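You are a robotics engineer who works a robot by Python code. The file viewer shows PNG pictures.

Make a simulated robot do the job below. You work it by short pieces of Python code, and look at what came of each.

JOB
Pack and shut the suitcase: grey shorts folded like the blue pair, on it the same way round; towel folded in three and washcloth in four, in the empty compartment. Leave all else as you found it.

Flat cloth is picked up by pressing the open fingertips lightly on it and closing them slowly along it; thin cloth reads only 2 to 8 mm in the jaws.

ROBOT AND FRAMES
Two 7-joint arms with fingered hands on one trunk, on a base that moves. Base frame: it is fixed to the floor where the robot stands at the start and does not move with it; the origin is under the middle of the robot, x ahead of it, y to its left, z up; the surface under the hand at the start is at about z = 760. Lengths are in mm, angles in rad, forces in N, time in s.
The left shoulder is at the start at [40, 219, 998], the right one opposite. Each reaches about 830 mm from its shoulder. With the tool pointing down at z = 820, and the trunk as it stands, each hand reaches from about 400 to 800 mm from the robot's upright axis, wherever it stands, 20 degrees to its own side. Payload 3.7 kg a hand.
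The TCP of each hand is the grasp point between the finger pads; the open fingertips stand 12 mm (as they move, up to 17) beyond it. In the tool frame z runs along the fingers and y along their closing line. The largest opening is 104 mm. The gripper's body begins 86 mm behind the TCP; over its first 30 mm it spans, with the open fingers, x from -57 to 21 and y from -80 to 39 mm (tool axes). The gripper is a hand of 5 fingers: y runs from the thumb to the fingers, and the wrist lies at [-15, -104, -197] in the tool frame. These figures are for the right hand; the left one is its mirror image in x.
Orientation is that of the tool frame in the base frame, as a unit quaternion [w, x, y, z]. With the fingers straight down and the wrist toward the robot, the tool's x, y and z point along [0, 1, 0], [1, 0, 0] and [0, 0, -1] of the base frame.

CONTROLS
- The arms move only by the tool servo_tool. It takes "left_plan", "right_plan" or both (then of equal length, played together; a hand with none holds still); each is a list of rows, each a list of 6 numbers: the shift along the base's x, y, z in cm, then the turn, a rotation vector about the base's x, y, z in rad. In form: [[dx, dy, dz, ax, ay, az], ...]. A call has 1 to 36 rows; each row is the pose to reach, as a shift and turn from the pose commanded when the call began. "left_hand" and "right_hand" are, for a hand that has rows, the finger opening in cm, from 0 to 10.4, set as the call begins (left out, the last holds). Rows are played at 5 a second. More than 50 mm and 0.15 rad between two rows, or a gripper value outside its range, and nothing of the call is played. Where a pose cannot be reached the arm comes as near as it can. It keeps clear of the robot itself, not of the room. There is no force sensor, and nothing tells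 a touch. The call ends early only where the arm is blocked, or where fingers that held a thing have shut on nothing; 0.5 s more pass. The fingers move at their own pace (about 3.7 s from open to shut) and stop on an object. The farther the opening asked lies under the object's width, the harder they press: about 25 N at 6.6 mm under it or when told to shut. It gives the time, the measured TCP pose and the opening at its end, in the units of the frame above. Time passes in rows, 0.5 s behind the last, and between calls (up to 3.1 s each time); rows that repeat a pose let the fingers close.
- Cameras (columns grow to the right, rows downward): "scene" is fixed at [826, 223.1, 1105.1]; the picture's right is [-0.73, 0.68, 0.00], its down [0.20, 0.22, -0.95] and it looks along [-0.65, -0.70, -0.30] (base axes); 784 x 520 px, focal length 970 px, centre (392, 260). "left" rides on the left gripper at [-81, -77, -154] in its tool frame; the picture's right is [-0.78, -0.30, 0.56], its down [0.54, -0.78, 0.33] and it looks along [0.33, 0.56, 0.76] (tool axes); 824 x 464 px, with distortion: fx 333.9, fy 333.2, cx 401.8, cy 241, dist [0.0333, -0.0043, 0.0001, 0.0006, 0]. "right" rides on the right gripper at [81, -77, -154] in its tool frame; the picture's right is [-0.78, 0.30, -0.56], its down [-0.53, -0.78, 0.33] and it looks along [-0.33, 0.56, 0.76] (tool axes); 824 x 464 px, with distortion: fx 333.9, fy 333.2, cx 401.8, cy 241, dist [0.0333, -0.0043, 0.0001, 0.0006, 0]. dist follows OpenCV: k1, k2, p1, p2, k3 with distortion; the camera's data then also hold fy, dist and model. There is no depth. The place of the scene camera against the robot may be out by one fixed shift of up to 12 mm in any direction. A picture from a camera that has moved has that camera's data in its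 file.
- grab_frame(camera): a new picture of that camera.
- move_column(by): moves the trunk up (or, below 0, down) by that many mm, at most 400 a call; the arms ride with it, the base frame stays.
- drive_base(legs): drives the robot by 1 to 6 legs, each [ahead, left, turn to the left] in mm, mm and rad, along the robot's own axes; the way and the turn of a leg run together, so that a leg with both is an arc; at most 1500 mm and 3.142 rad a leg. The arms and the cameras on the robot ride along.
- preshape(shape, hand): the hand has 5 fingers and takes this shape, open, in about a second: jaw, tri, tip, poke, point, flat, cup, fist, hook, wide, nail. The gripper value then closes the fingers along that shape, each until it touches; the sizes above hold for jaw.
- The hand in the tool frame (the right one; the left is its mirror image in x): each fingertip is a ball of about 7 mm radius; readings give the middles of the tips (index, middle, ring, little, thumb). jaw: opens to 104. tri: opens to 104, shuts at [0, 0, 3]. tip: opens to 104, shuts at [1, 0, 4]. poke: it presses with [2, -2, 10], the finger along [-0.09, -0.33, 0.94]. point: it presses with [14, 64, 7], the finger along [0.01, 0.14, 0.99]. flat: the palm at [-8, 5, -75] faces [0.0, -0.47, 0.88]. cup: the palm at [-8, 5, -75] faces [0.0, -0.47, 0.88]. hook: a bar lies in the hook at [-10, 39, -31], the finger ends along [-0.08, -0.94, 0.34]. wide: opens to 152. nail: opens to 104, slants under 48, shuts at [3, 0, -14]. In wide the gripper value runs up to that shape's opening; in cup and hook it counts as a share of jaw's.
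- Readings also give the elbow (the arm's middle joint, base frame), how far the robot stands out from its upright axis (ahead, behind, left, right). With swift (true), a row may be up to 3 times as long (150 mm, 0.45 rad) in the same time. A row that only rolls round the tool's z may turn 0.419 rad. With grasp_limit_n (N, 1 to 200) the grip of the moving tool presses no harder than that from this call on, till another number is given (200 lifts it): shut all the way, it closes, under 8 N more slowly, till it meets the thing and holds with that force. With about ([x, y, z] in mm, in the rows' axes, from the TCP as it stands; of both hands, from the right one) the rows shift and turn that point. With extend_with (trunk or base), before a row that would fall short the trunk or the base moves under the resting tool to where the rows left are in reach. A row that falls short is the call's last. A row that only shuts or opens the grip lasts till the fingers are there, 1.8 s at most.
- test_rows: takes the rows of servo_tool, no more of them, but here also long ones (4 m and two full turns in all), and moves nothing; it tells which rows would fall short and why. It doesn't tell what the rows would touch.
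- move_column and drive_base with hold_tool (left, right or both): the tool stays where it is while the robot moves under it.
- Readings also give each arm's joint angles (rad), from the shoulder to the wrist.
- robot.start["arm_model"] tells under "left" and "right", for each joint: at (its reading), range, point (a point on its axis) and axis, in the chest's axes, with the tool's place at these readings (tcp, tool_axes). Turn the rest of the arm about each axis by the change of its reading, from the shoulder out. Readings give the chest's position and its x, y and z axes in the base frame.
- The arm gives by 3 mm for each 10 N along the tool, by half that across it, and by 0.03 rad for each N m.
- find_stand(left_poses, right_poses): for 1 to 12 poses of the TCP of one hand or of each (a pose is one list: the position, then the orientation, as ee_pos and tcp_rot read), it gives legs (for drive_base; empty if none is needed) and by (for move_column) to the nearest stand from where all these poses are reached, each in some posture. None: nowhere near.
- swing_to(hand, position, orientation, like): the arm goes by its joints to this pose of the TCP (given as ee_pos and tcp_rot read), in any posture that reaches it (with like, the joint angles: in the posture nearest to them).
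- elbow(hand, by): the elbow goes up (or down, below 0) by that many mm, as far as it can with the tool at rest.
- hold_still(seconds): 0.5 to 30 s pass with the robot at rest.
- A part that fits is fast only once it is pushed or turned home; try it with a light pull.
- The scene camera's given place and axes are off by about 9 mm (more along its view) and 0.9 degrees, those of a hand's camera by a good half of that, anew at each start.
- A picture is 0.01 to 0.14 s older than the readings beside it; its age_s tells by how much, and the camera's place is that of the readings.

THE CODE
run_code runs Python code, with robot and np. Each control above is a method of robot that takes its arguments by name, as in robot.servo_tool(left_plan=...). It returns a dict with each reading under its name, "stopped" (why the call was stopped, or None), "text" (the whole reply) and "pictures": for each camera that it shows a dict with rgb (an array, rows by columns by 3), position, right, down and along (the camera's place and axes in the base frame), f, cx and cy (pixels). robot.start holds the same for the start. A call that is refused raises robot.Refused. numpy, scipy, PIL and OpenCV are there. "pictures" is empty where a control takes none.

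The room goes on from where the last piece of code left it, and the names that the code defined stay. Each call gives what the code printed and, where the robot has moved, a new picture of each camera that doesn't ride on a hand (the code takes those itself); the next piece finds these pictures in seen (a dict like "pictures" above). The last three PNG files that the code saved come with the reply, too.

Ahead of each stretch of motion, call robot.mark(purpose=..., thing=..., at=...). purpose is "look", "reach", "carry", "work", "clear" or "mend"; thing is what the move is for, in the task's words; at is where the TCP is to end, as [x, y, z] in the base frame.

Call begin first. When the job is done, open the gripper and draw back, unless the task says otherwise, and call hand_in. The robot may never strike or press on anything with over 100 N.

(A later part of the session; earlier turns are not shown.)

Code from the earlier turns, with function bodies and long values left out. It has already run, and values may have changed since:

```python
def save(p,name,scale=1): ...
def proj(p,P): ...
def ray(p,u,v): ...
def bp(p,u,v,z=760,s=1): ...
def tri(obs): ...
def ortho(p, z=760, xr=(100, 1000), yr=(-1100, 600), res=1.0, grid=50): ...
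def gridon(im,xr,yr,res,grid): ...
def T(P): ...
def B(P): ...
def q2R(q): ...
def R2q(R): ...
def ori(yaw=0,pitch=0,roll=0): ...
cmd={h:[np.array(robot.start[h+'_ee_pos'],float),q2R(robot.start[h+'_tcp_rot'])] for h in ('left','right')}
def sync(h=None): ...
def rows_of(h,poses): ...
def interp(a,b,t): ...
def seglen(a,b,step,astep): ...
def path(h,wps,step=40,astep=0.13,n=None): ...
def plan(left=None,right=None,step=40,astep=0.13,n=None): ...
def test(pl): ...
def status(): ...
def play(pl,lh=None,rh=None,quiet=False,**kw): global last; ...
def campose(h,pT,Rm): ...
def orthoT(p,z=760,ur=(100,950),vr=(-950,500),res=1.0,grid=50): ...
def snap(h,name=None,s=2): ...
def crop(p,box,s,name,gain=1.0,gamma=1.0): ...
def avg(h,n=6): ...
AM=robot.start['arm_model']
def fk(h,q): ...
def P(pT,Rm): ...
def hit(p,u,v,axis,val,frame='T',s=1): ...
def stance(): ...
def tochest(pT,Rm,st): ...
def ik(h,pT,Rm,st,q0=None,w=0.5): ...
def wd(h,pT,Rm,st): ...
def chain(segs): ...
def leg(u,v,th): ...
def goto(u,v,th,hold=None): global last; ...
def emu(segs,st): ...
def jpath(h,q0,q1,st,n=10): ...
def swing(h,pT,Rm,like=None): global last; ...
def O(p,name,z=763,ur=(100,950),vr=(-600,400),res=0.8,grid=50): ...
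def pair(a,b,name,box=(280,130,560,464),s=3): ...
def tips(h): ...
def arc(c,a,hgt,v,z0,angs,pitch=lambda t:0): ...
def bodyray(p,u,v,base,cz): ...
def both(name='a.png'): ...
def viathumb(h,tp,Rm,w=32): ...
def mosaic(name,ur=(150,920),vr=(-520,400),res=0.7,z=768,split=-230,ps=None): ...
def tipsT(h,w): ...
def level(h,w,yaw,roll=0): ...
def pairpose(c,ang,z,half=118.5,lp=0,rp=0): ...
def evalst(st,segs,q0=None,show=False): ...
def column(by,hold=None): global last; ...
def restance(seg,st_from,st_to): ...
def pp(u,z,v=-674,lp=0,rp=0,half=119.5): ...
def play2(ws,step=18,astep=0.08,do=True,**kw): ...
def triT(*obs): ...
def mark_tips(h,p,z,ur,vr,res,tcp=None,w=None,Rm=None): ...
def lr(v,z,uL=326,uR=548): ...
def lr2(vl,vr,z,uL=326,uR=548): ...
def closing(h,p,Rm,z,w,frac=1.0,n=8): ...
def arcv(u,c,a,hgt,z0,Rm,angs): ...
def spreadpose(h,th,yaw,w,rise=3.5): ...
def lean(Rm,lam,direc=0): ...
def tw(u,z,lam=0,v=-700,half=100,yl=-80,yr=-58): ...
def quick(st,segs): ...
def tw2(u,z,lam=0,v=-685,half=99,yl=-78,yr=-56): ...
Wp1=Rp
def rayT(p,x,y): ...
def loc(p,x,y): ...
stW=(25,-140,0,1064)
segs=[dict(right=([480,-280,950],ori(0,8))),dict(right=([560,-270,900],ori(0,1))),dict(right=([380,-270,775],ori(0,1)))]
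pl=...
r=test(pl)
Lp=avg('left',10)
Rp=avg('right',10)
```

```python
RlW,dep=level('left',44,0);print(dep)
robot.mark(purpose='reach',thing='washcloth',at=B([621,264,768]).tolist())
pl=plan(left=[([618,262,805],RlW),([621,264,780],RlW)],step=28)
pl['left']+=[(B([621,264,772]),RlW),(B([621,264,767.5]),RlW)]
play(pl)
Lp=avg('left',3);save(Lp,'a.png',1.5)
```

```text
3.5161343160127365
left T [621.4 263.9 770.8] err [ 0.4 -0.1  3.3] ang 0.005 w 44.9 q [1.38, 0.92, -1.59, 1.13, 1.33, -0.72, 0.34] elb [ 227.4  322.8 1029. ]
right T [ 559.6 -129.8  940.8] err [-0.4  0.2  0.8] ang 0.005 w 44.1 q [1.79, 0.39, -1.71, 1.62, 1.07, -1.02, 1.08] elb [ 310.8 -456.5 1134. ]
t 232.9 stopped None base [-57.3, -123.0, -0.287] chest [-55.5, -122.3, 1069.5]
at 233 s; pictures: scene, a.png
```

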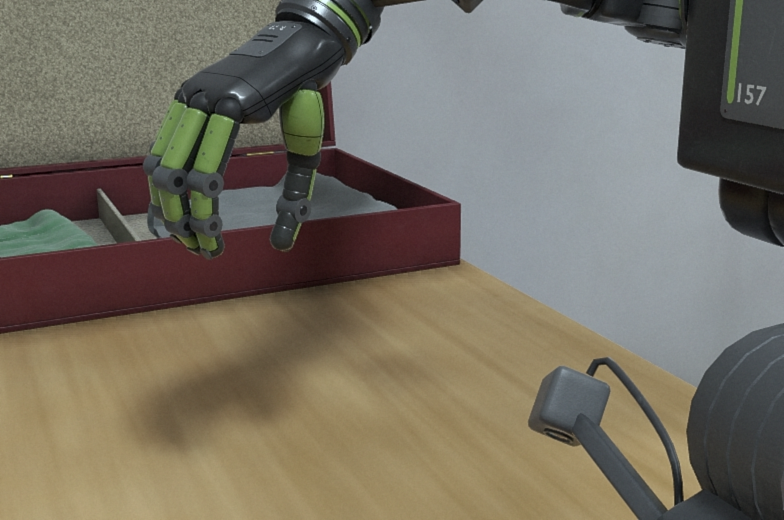

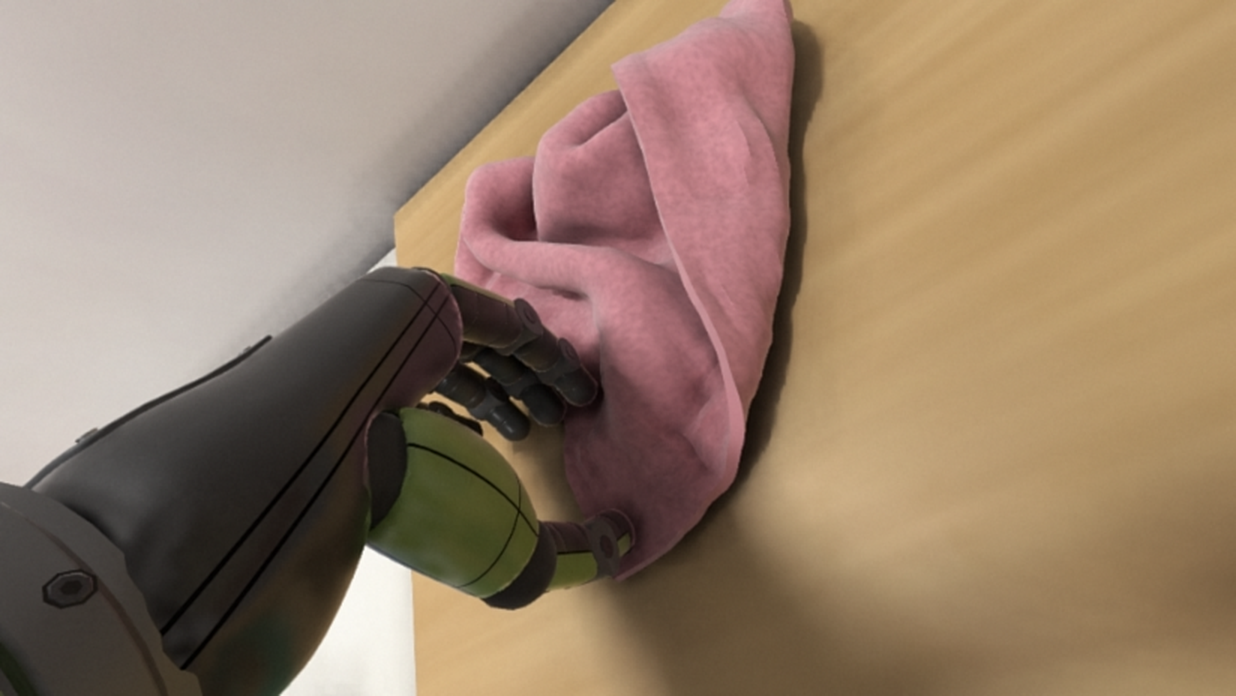

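```python
robot.mark(purpose='carry',thing='washcloth',at=B([520,60,1130]).tolist())
pl={'left':closing('left',[621,264],RlW,767.5,44,frac=0,n=9)}
pl['left']+=[(B([621,264,776]),RlW),(B([619,261,792]),RlW),(B([615,255,815]),RlW),(B([610,247,840]),RlW)]
play(pl,lh=0)
Lp=avg('left',3);Rp=avg('right',3);both('a.png')
```

```text
left T [609.7 247.4 839.9] err [-0.3  0.4 -0.1] ang 0.003 w 0.0 q [1.49, 0.98, -1.55, 1.29, 1.28, -0.89, 0.42] elb [ 215.9  335.  1054.9]
right T [ 559.9 -129.8  940.5] err [-0.1  0.2  0.5] ang 0.005 w 44.1 q [1.79, 0.39, -1.71, 1.62, 1.07, -1.02, 1.08] elb [ 310.  -457.1 1133.8]
t 238.1 stopped None base [-57.3, -123.0, -0.287] chest [-55.0, -122.4, 1069.5]
at 238 s; pictures: scene, a.png
```

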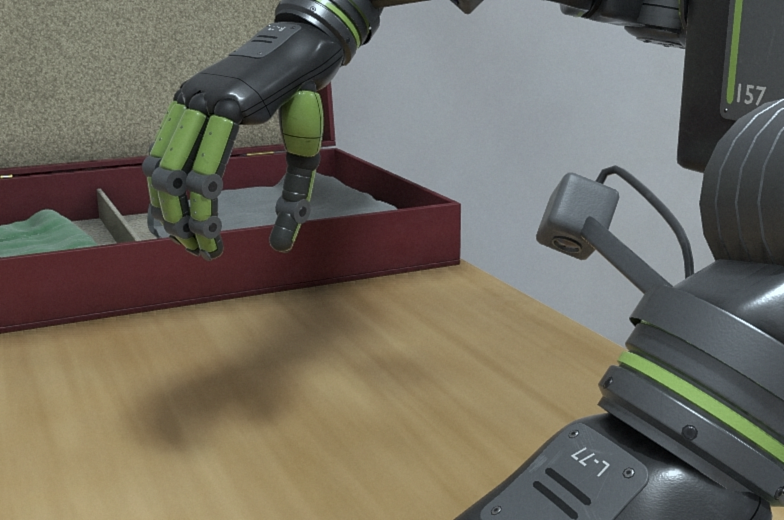

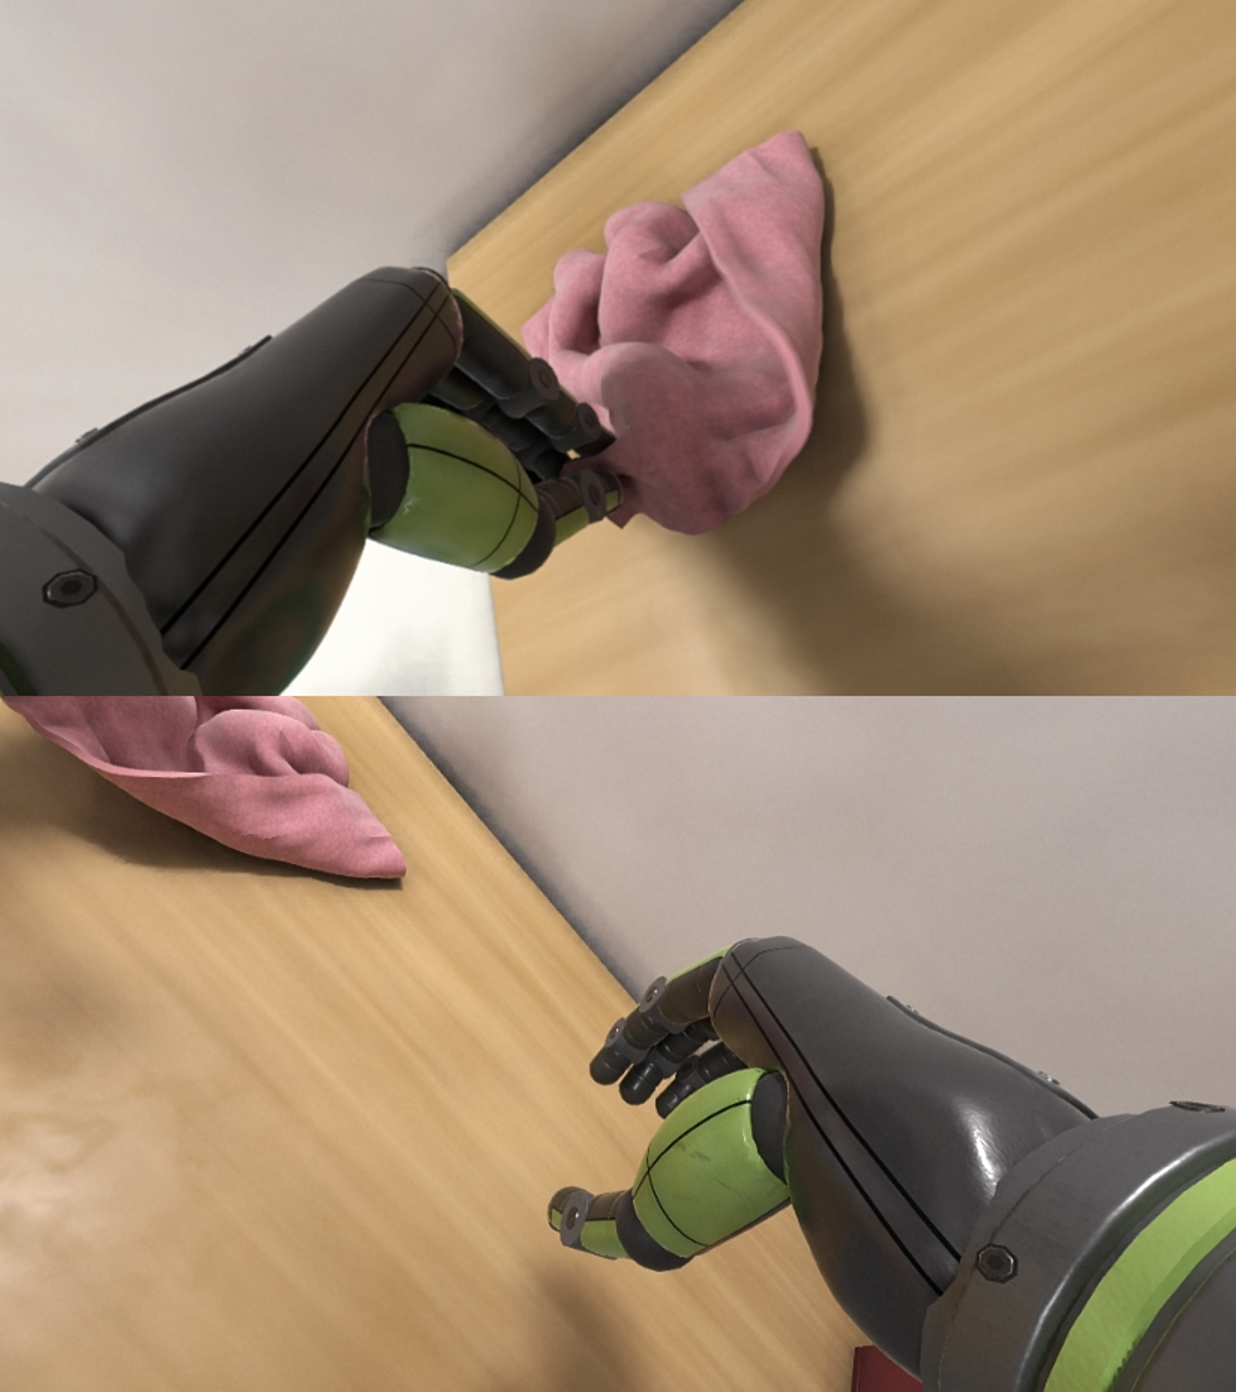

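```python
pl=plan(left=[([600,200,980],ori(-8,10)),([570,100,1120],ori(-20,22)),([540,0,1165],ori(-30,27))],right=[([450,-250,900],ori(50,35))],step=30,astep=0.1)
r=test(pl);print(len(pl['left']))
if 'every row is in reach' in r['text']: play(pl)
Lp=avg('left',3);Rp=avg('right',3);both('a.png')
```

```text
every row is in reach
left fingertips at the last pose, as now bent (base frame): [[516.0, -156.0, 1163.0], [527.0, -141.0, 1161.0], [539.0, -131.0, 1164.0], [547.0, -117.0, 1177.0], [510.0, -142.0, 1157.0]]
right fingertips at the last pose, as now bent (base frame): [[381.0, -346.0, 913.0], [391.0, -360.0, 913.0], [400.0, -375.0, 916.0], [402.0, -391.0, 928.0], [344.0, -378.0, 880.0]]
15
left T [ 539.6   -0.7 1164.8] err [-0.4 -0.7 -0.2] ang 0.001 w 0.0 q [1.92, 0.85, -1.29, 1.71, 1.42, -1.04, 0.48] elb [ 231.7  308.4 1151.1]
right T [ 449.6 -250.4  900.2] err [-0.4 -0.4  0.2] ang 0.004 w 44.1 q [1.57, 1.17, -1.81, 2.15, 0.67, -0.16, 0.8] elb [ 156.1 -638.7 1065.1]
t 242.4 stopped None base [-57.3, -123.0, -0.287] chest [-56.4, -123.6, 1069.2]
at 243 s; pictures: scene, a.png
```

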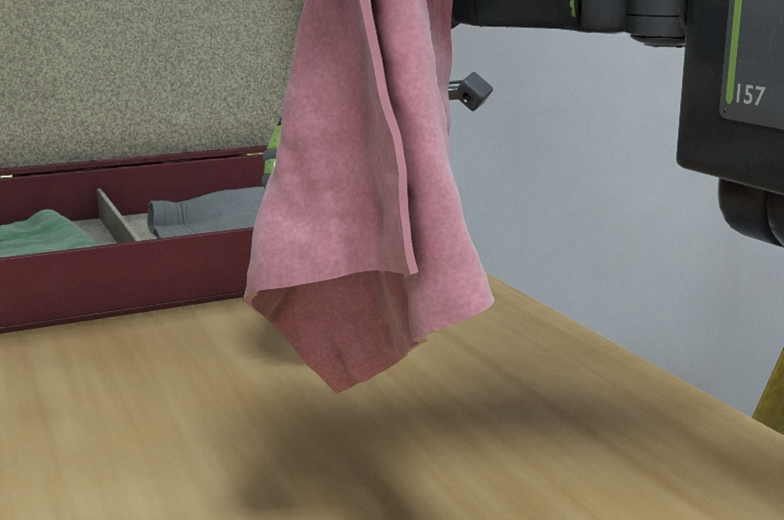

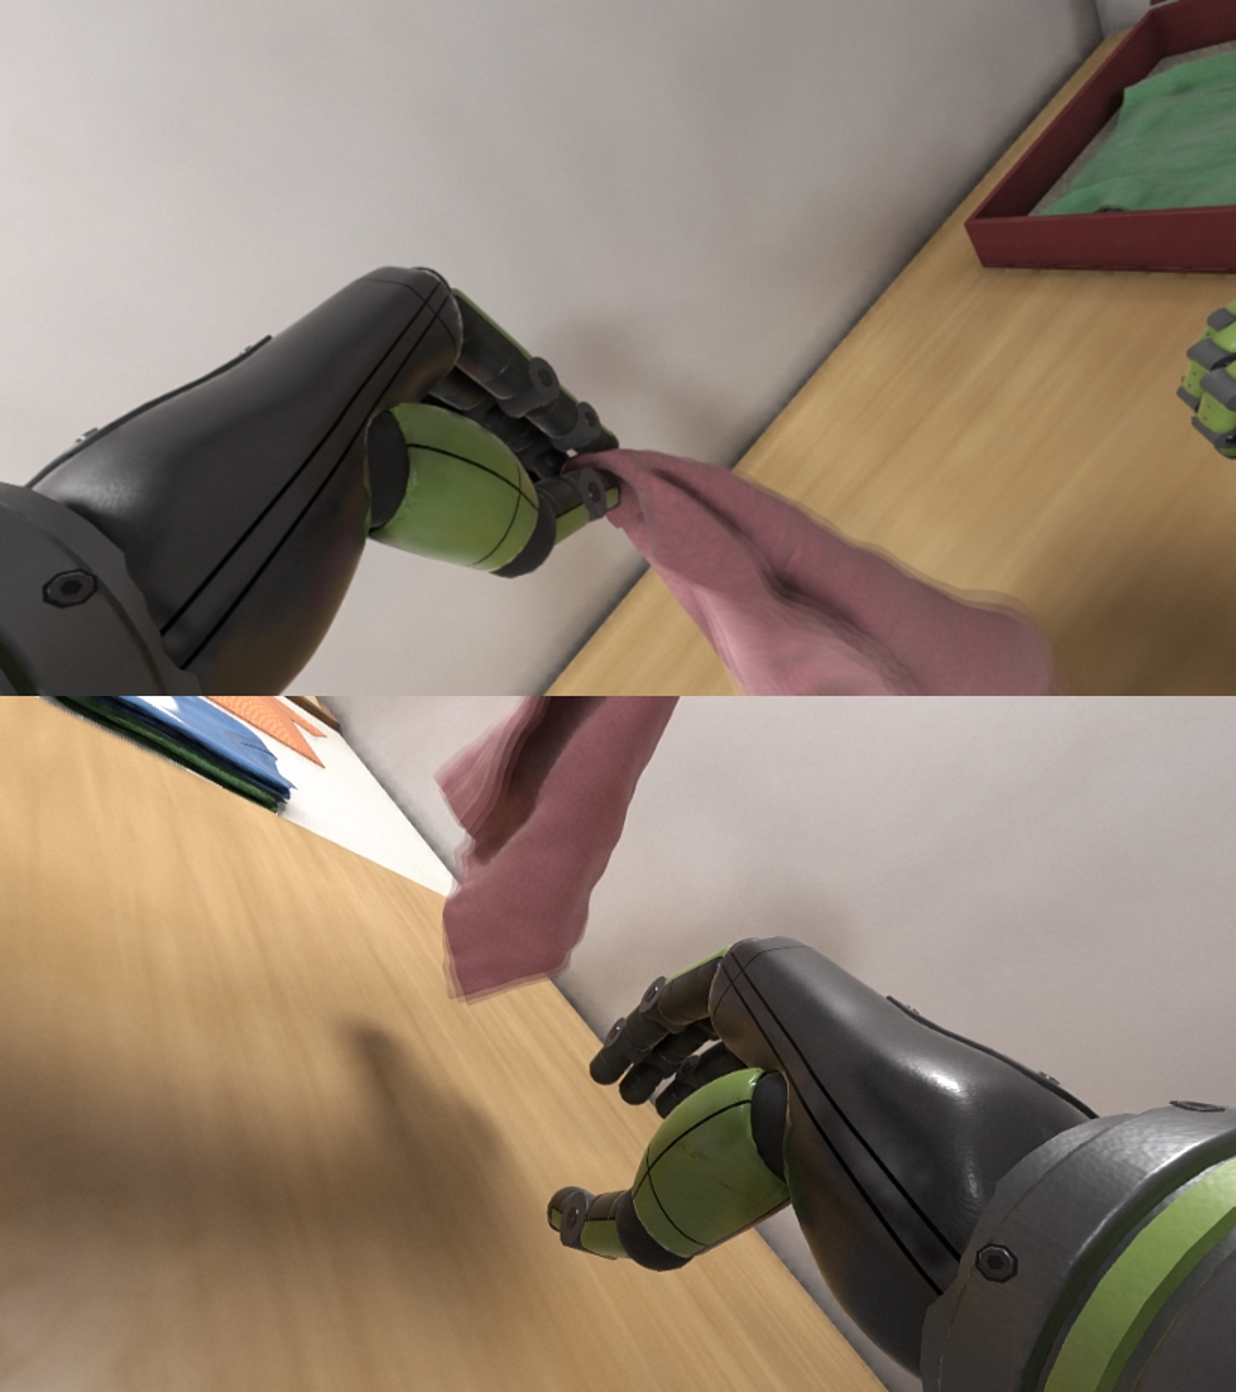

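```python
Sp=robot.grab_frame(camera='scene')['pictures']['scene'];Rp=snap('right');Lp=snap('left')
crop(Sp,(200,0,540,420),3,'s.png',1.1);crop(Rp,(240,0,500,230),5,'a.png',1.4);crop(Lp,(380,270,760,464),3,'b.png',1.3)
```

```text
at 246 s; pictures: s.png, a.png, b.png
```

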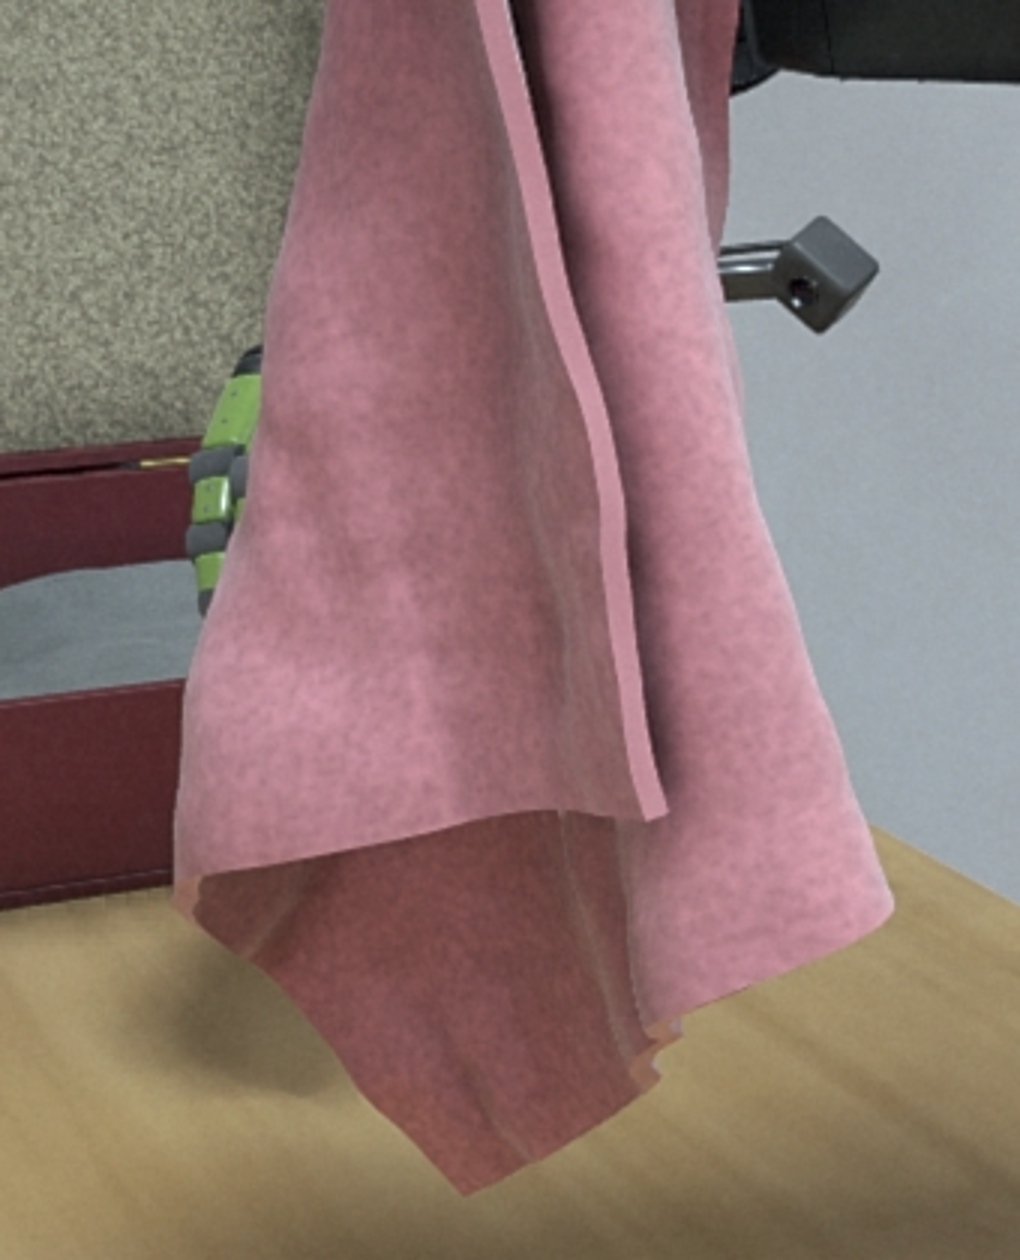

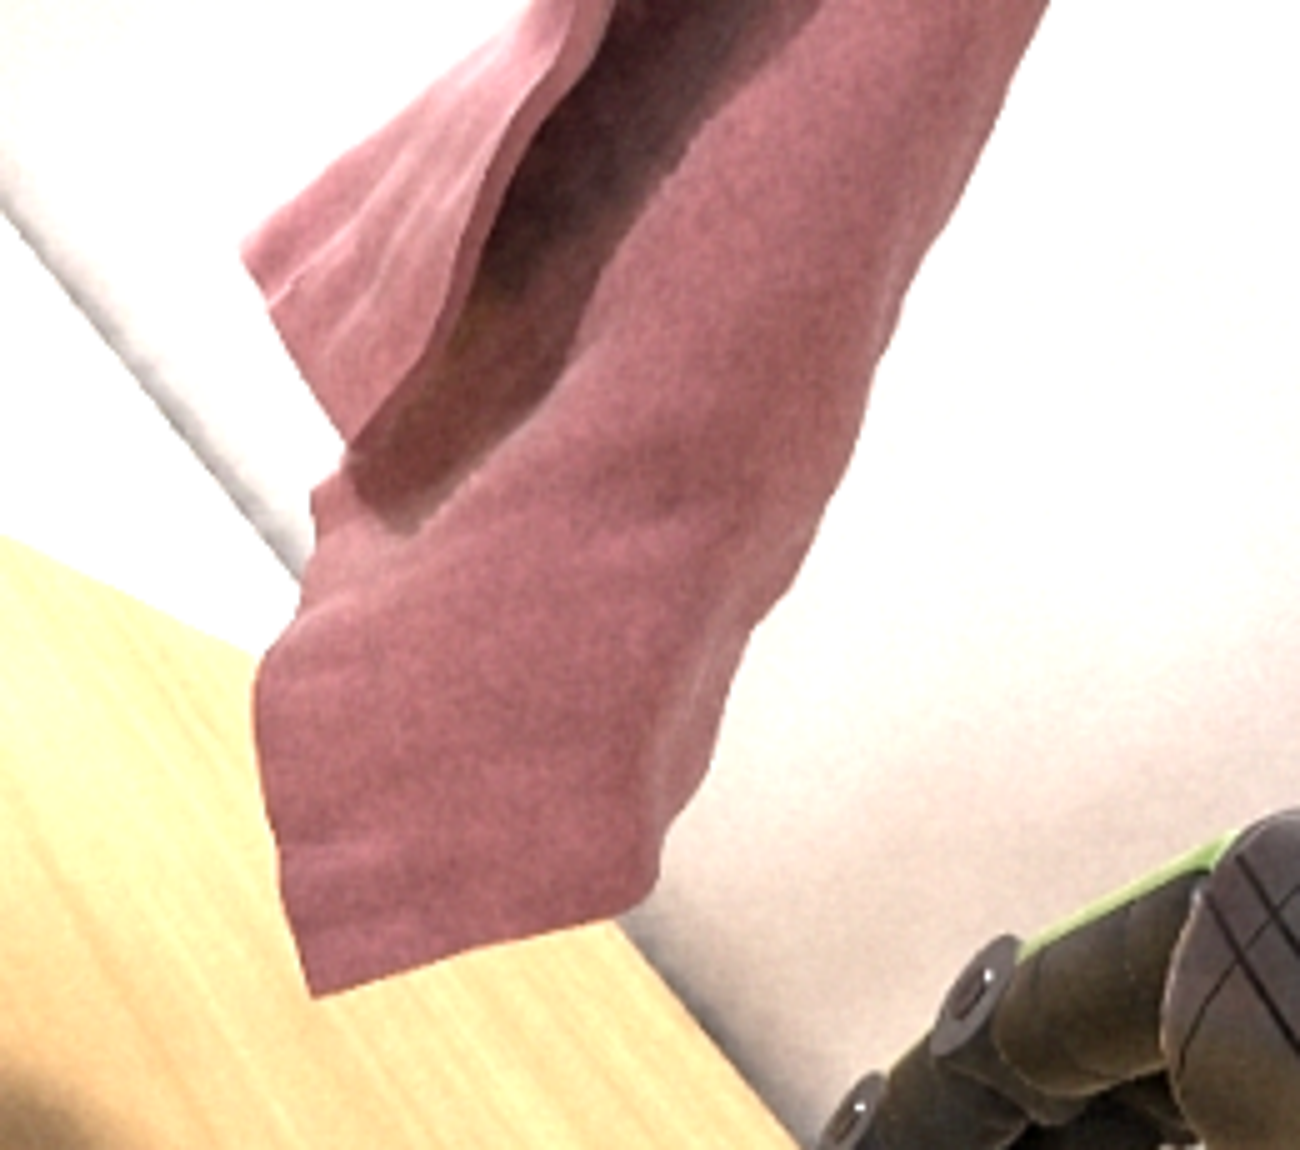

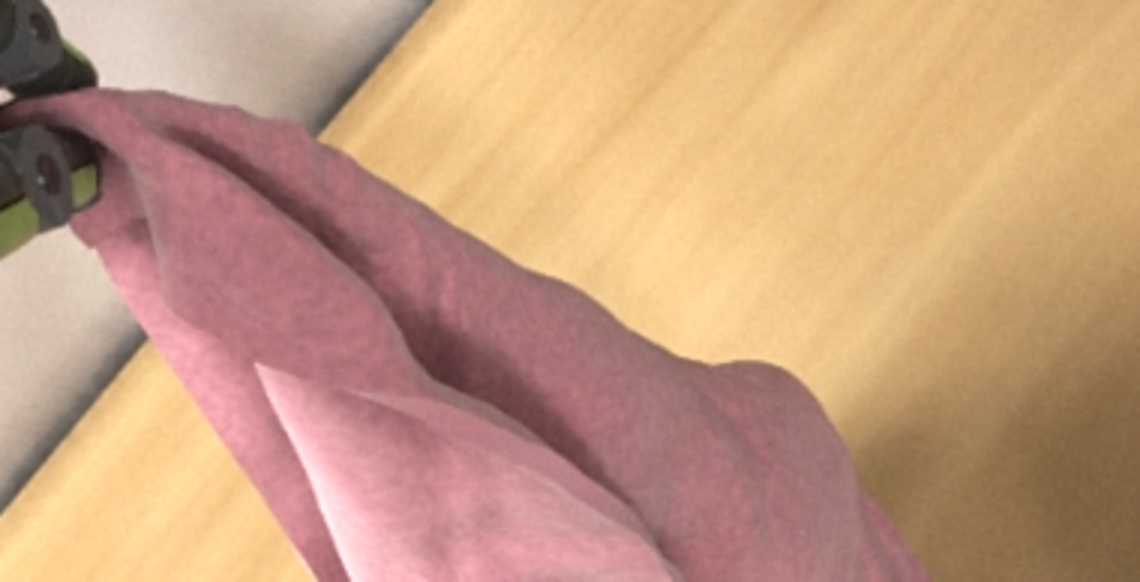

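```python
print('C3',triT((Sp,200+465/3,1193/3),(Rp,240+314/5,998/5)))
print('fold tip near',triT((Sp,200+890/3,910/3),(Rp,240+243/5,252/5)))
print('fold far',triT((Sp,200+182/3,900/3),(Rp,240+652/5,890/5)))
print('valley',triT((Sp,200+660/3,1035/3),(Rp,240+312/5,495/5)),triT((Sp,200+655/3,1080/3),(Rp,240+258/5,670/5)))
P1=T(cmd['left'][0])
for z in(870,880,890,900,910,920):
    a=hit(Rp,240+350/5,448/5,2,z);b=hit(Sp,200+655/3,815/3,2,z)
    print(z,'C2',a.round(),round(np.linalg.norm(a-P1)),'C4',b.round(),round(np.linalg.norm(b-P1)))
print(T(Rp['position']))
```

```text
C3 (array([508.5, -65.8, 843.6]), [array([-9.7, -3.7]), array([-6.5, -1.6])])
fold tip near (array([495. ,  68.6, 944.2]), [array([-15.4,   1.9]), array([-5.8, -6.1])])
fold far (array([552.3, -90.3, 904.5]), [array([1.2, 1.2]), array([ 1. , -0.1])])
valley (array([513.1,  28.3, 913.2]), [array([-11. ,  -2.1]), array([-5.2, -2.8])]) (array([493.4, -13.3, 885.4]), [array([-12.8,  -2.6]), array([-7.3, -3.5])])
870 C2 [758. 375. 870.] 524 C4 [ 389. -192.  870.] 383
880 C2 [716. 314. 880.] 459 C4 [ 404. -165.  880.] 356
890 C2 [674. 253. 890.] 397 C4 [ 418. -138.  890.] 331
900 C2 [633. 191. 900.] 340 C4 [ 433. -111.  900.] 306
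910 C2 [591. 130. 910.] 291 C4 [448. -84. 910.] 284
920 C2 [549.  69. 920.] 255 C4 [462. -57. 920.] 263
[ 289.4 -313.5  982.5]
at 246 s; pictures: none, as the robot has not moved
```

```python
Rp0=Rp;Sp0=Sp;Lp0=Lp
RrA=ori(-8,0,70)
robot.mark(purpose='reach',thing='washcloth',at=B([480,-10,950]).tolist())
pl=plan(right=[([462,-112,975],RrA)],step=30,astep=0.13)
r=test(pl);print(len(pl['right']));evalst(stance(),[dict(right=([462,-112,975],RrA)),dict(right=([480,-10,950],RrA))],show=True)
if 'every row is in reach' in r['text']: play(pl)
Rp=avg('right',3);save(Rp,'a.png',1.8)
```

```text
every row is in reach
right fingertips at the last pose, as now bent (base frame): [[442.0, -243.0, 979.0], [439.0, -248.0, 963.0], [437.0, -256.0, 948.0], [430.0, -273.0, 939.0], [387.0, -221.0, 974.0]]
11
right [1.08, 0.75, -1.16, 2.16, 0.49, -0.74, 2.19] e 0.0 elb [ 235.7 -555.7  963.6] wd 325
right [1.06, 0.4, -1.22, 1.94, 0.29, -0.84, 2.23] e 0.0 elb [ 280.7 -459.7  929.9] wd 380
left T [ 540.3   -0.1 1165.2] err [ 0.3 -0.1  0.2] ang 0.001 w 0.0 q [1.93, 0.85, -1.31, 1.71, 1.43, -1.03, 0.48] elb [ 230.7  308.1 1153. ]
right T [ 461.5 -112.1  975.8] err [-0.5 -0.1  0.8] ang 0.007 w 44.1 q [1.0, 0.71, -1.06, 2.16, 0.53, -0.79, 2.09] elb [ 232.8 -550.   943. ]
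t 249.1 stopped None base [-57.3, -123.0, -0.287] chest [-55.7, -123.1, 1068.4]
at 249 s; pictures: scene, a.png
```

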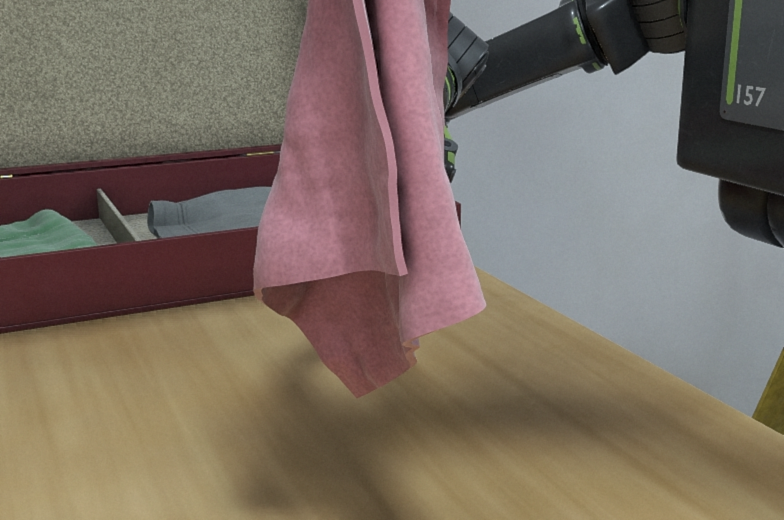

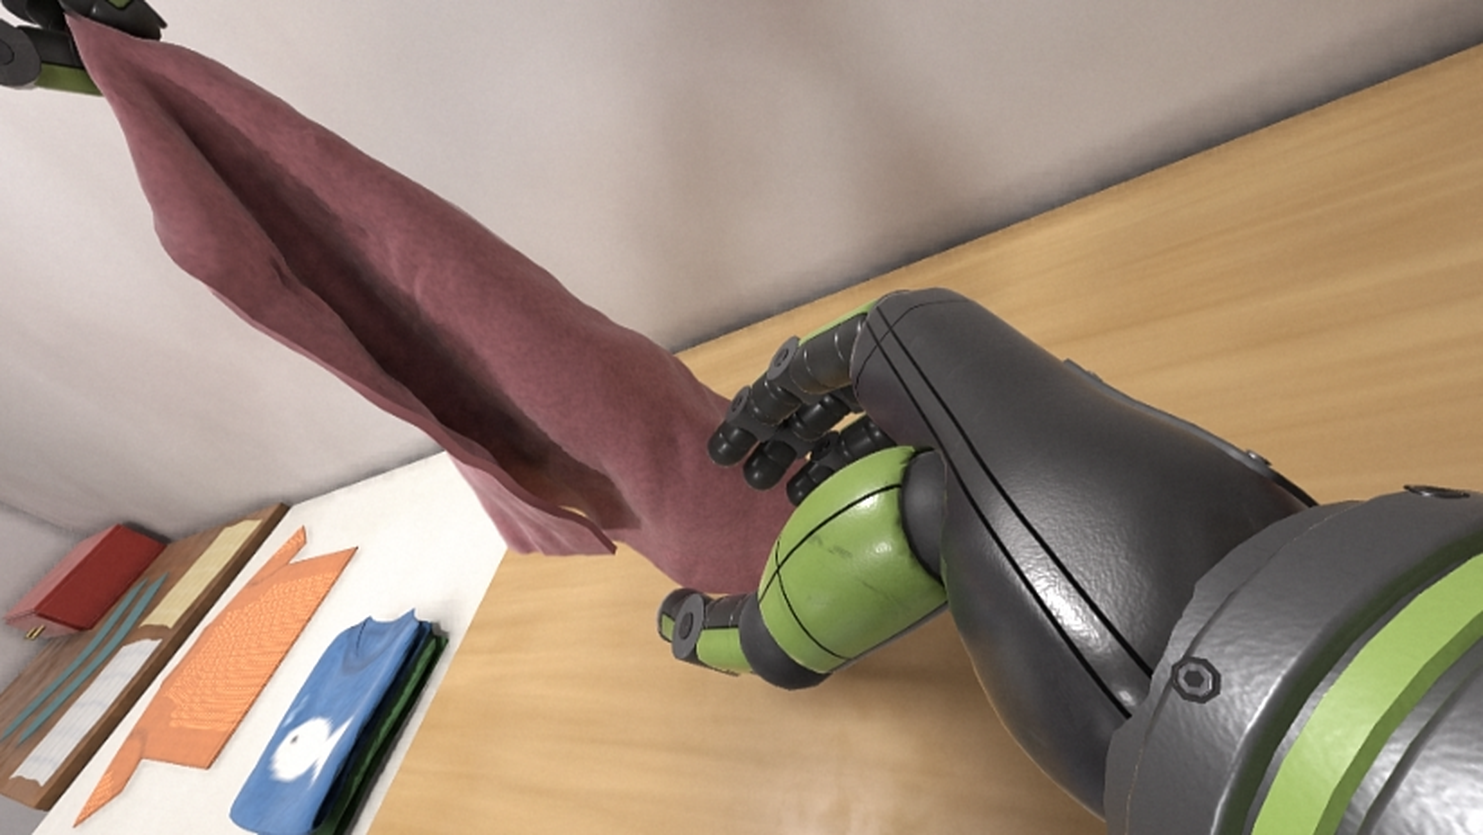

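```python
Rp1=Rp;Rp=snap('right');crop(Rp,(200,180,460,360),5,'a.png',1.3)
print('C2',triT((Rp1,613/1.8,552/1.8),(Rp0,240+350/5,448/5)))
print('fold tip',triT((Rp1,512/1.8,549/1.8),(Rp0,240+243/5,252/5)))
print('edge bend',triT((Rp1,590/1.8,520/1.8),(Rp0,240+425/5,362/5)))
```

```text
C2 (array([498. ,  -9.2, 932.5]), [array([-1.1,  1.3]), array([1.3, 1.1])])
fold tip (array([502.7,  59.8, 943. ]), [array([-2.8,  2.9]), array([2.9, 2.8])])
edge bend (array([501.3, -11.6, 954.2]), [array([-2. ,  2.2]), array([2.1, 1.8])])
at 250 s; pictures: a.png
```

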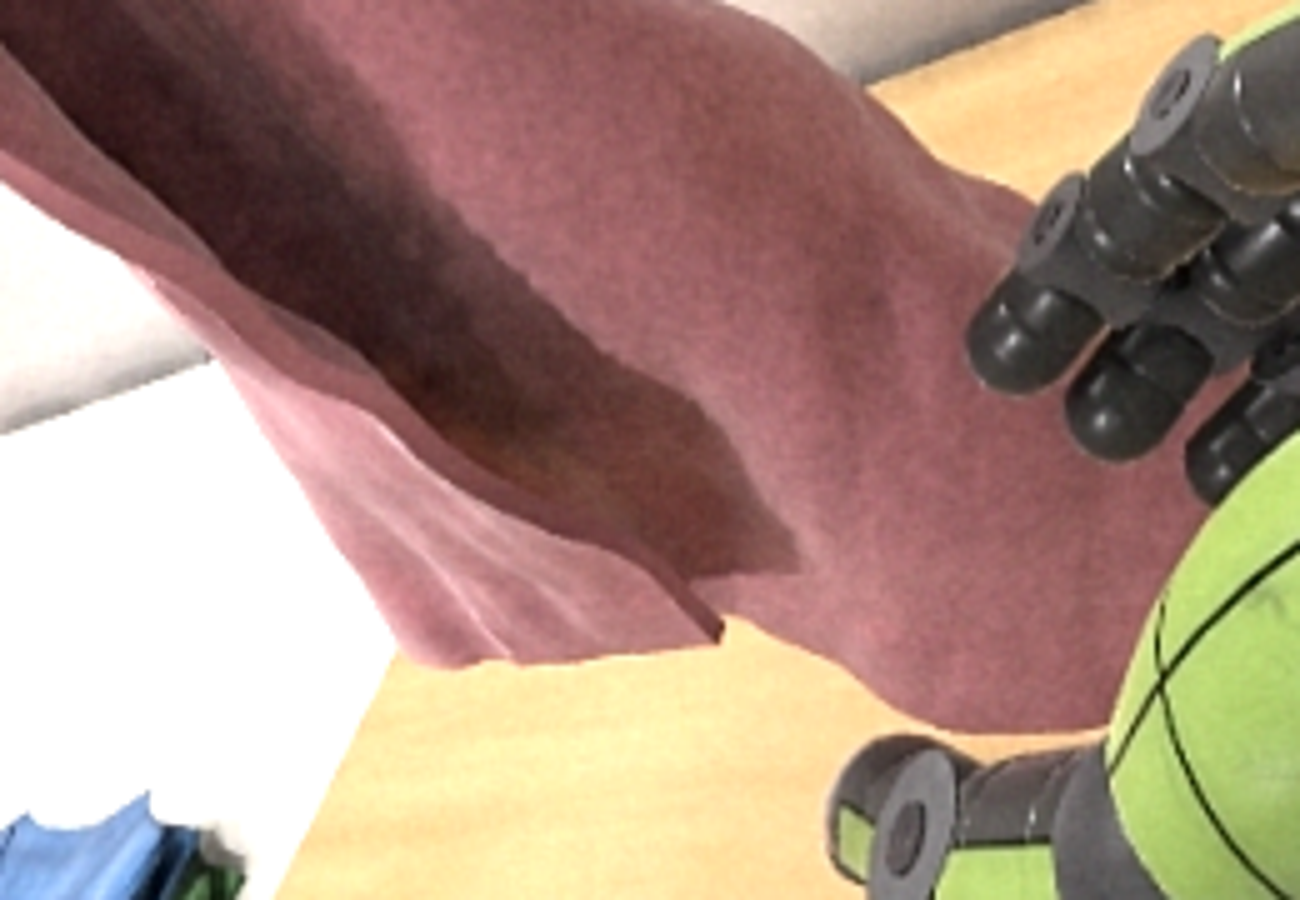

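```python
RrA=ori(-8,0,72)
def viafing(h,tp,Rm,w): return list(np.array(tp,float)-T(Rm@np.array([0,w/2+7.5,3.5])))
g=viafing('right',[512,10,950],RrA,44);print(g)
a=viafing('right',[508,-32,957],RrA,44)
play(plan(right=[(a,RrA)],step=20))
Rp2=snap('right');crop(Rp2,(240,160,520,400),5,'a.png',1.3)
print(tips('right').round())
```

```text
[np.float64(482.32382677615993), np.float64(10.809303329527024), np.float64(951.0815594803123)]
left T [ 540.5    0.8 1164.9] err [ 0.5  0.8 -0.1] ang 0.004 w 0.0 q [1.93, 0.85, -1.31, 1.71, 1.43, -1.03, 0.48] elb [ 230.6  307.9 1154. ]
right T [478.5 -30.3 958.3] err [0.1 0.9 0.2] ang 0.005 w 44.1 q [0.98, 0.44, -1.11, 1.99, 0.33, -0.83, 2.15] elb [ 266.8 -473.4  912.9]
t 251.4 stopped None base [-57.3, -123.0, -0.287] chest [-55.3, -122.5, 1069.0]
[[508. -28. 962.]
 [507. -35. 947.]
 [507. -42. 931.]
 [506. -59. 922.]
 [448. -23. 958.]]
at 251 s; pictures: scene, a.png
```

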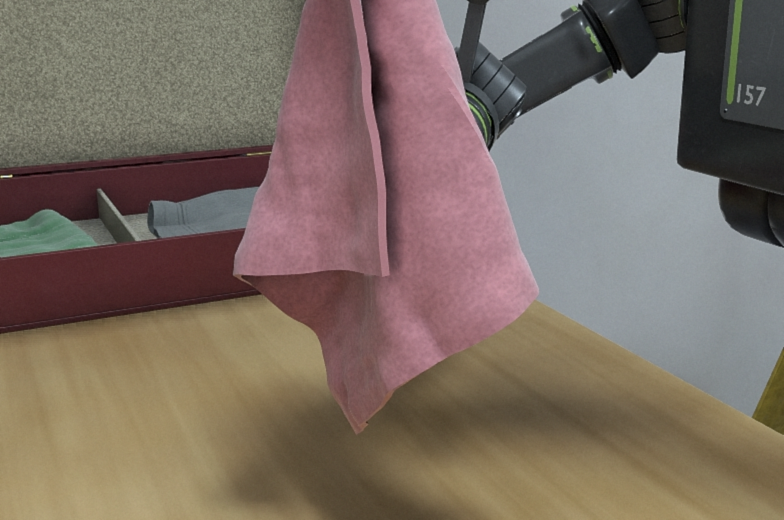

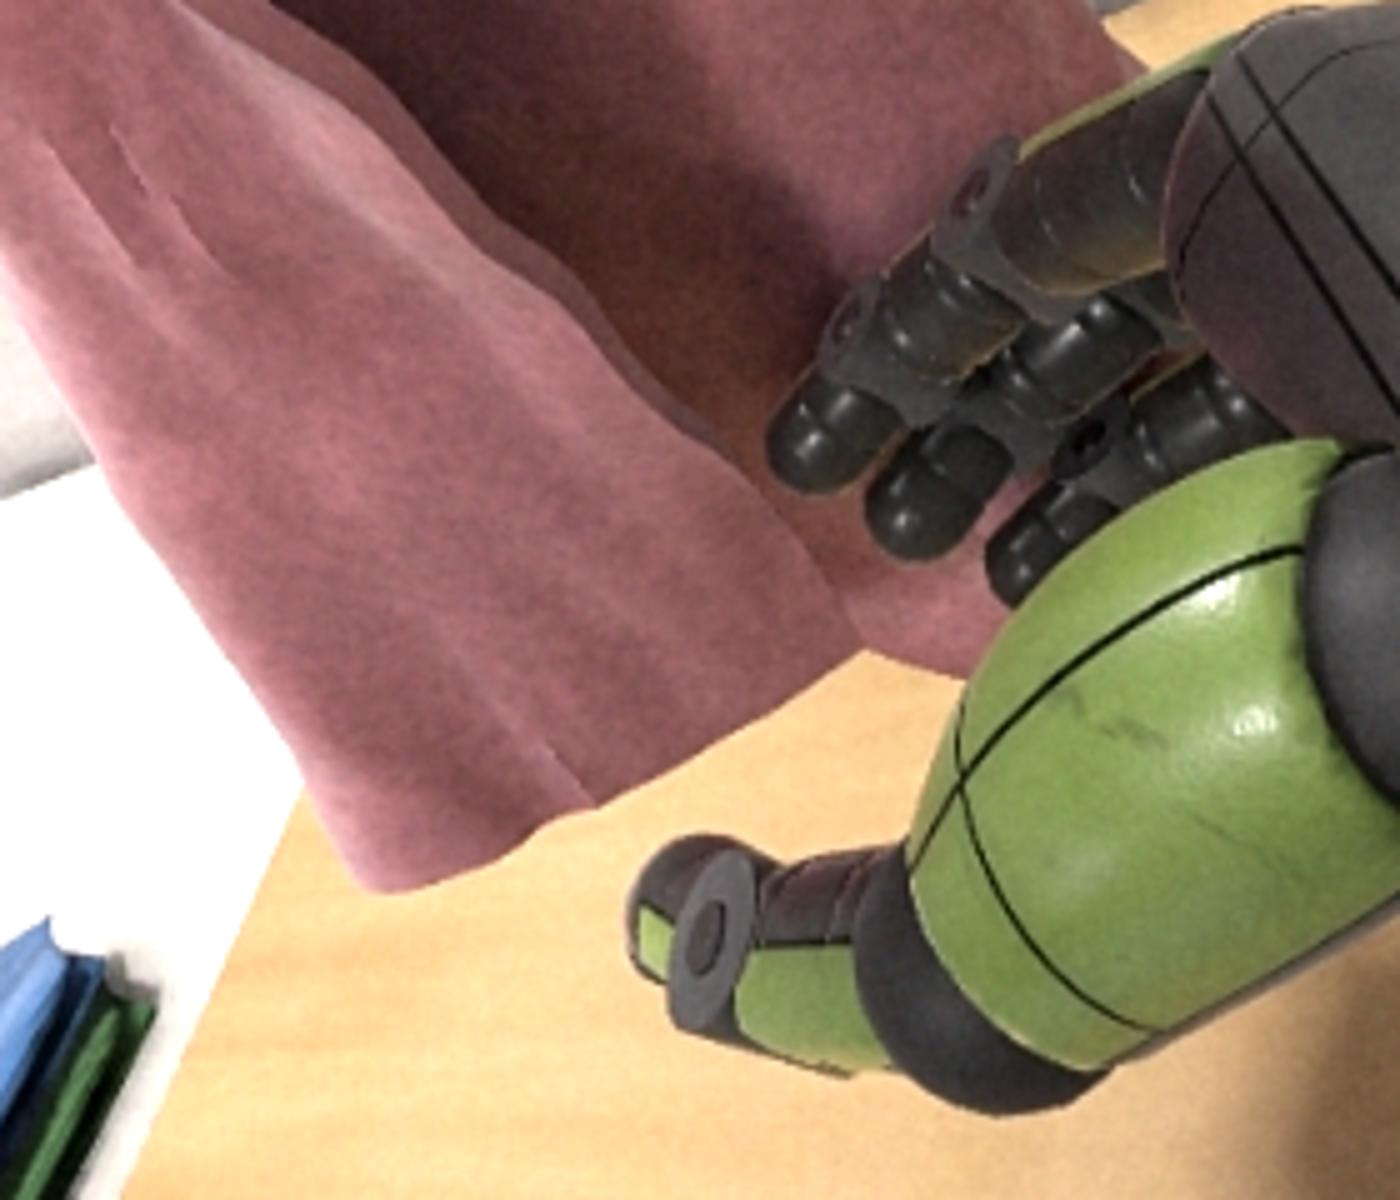

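```python
Rp3=snap('right');Sp=robot.grab_frame(camera='scene')['pictures']['scene'];Lp=snap('left')
crop(Rp3,(240,160,520,400),5,'a.png',1.3);crop(Sp,(200,0,580,450),2,'s.png');crop(Lp,(380,200,824,464),3,'b.png',1.3)
for z in(925,932,940):print(z,'C2',hit(Rp2,413,289.6,2,z).round(),'tip',hit(Rp2,316,338,2,z+10).round(),'edge',hit(Rp2,240+770/5,160+510/5,2,z+22).round())
print(triT((Rp2,316,338),(seen['scene'],538,293)))
```

```text
925 C2 [513.  -9. 925.] tip [480.  67. 935.] edge [523.  -5. 947.]
932 C2 [508. -14. 932.] tip [475.  57. 942.] edge [516. -12. 954.]
940 C2 [501. -21. 940.] tip [470.  46. 950.] edge [508. -20. 962.]
(array([468.3,  62.8, 943.1]), [array([-9.4,  9.1]), array([-17.3,   2.6])])
at 255 s; pictures: a.png, s.png, b.png
```

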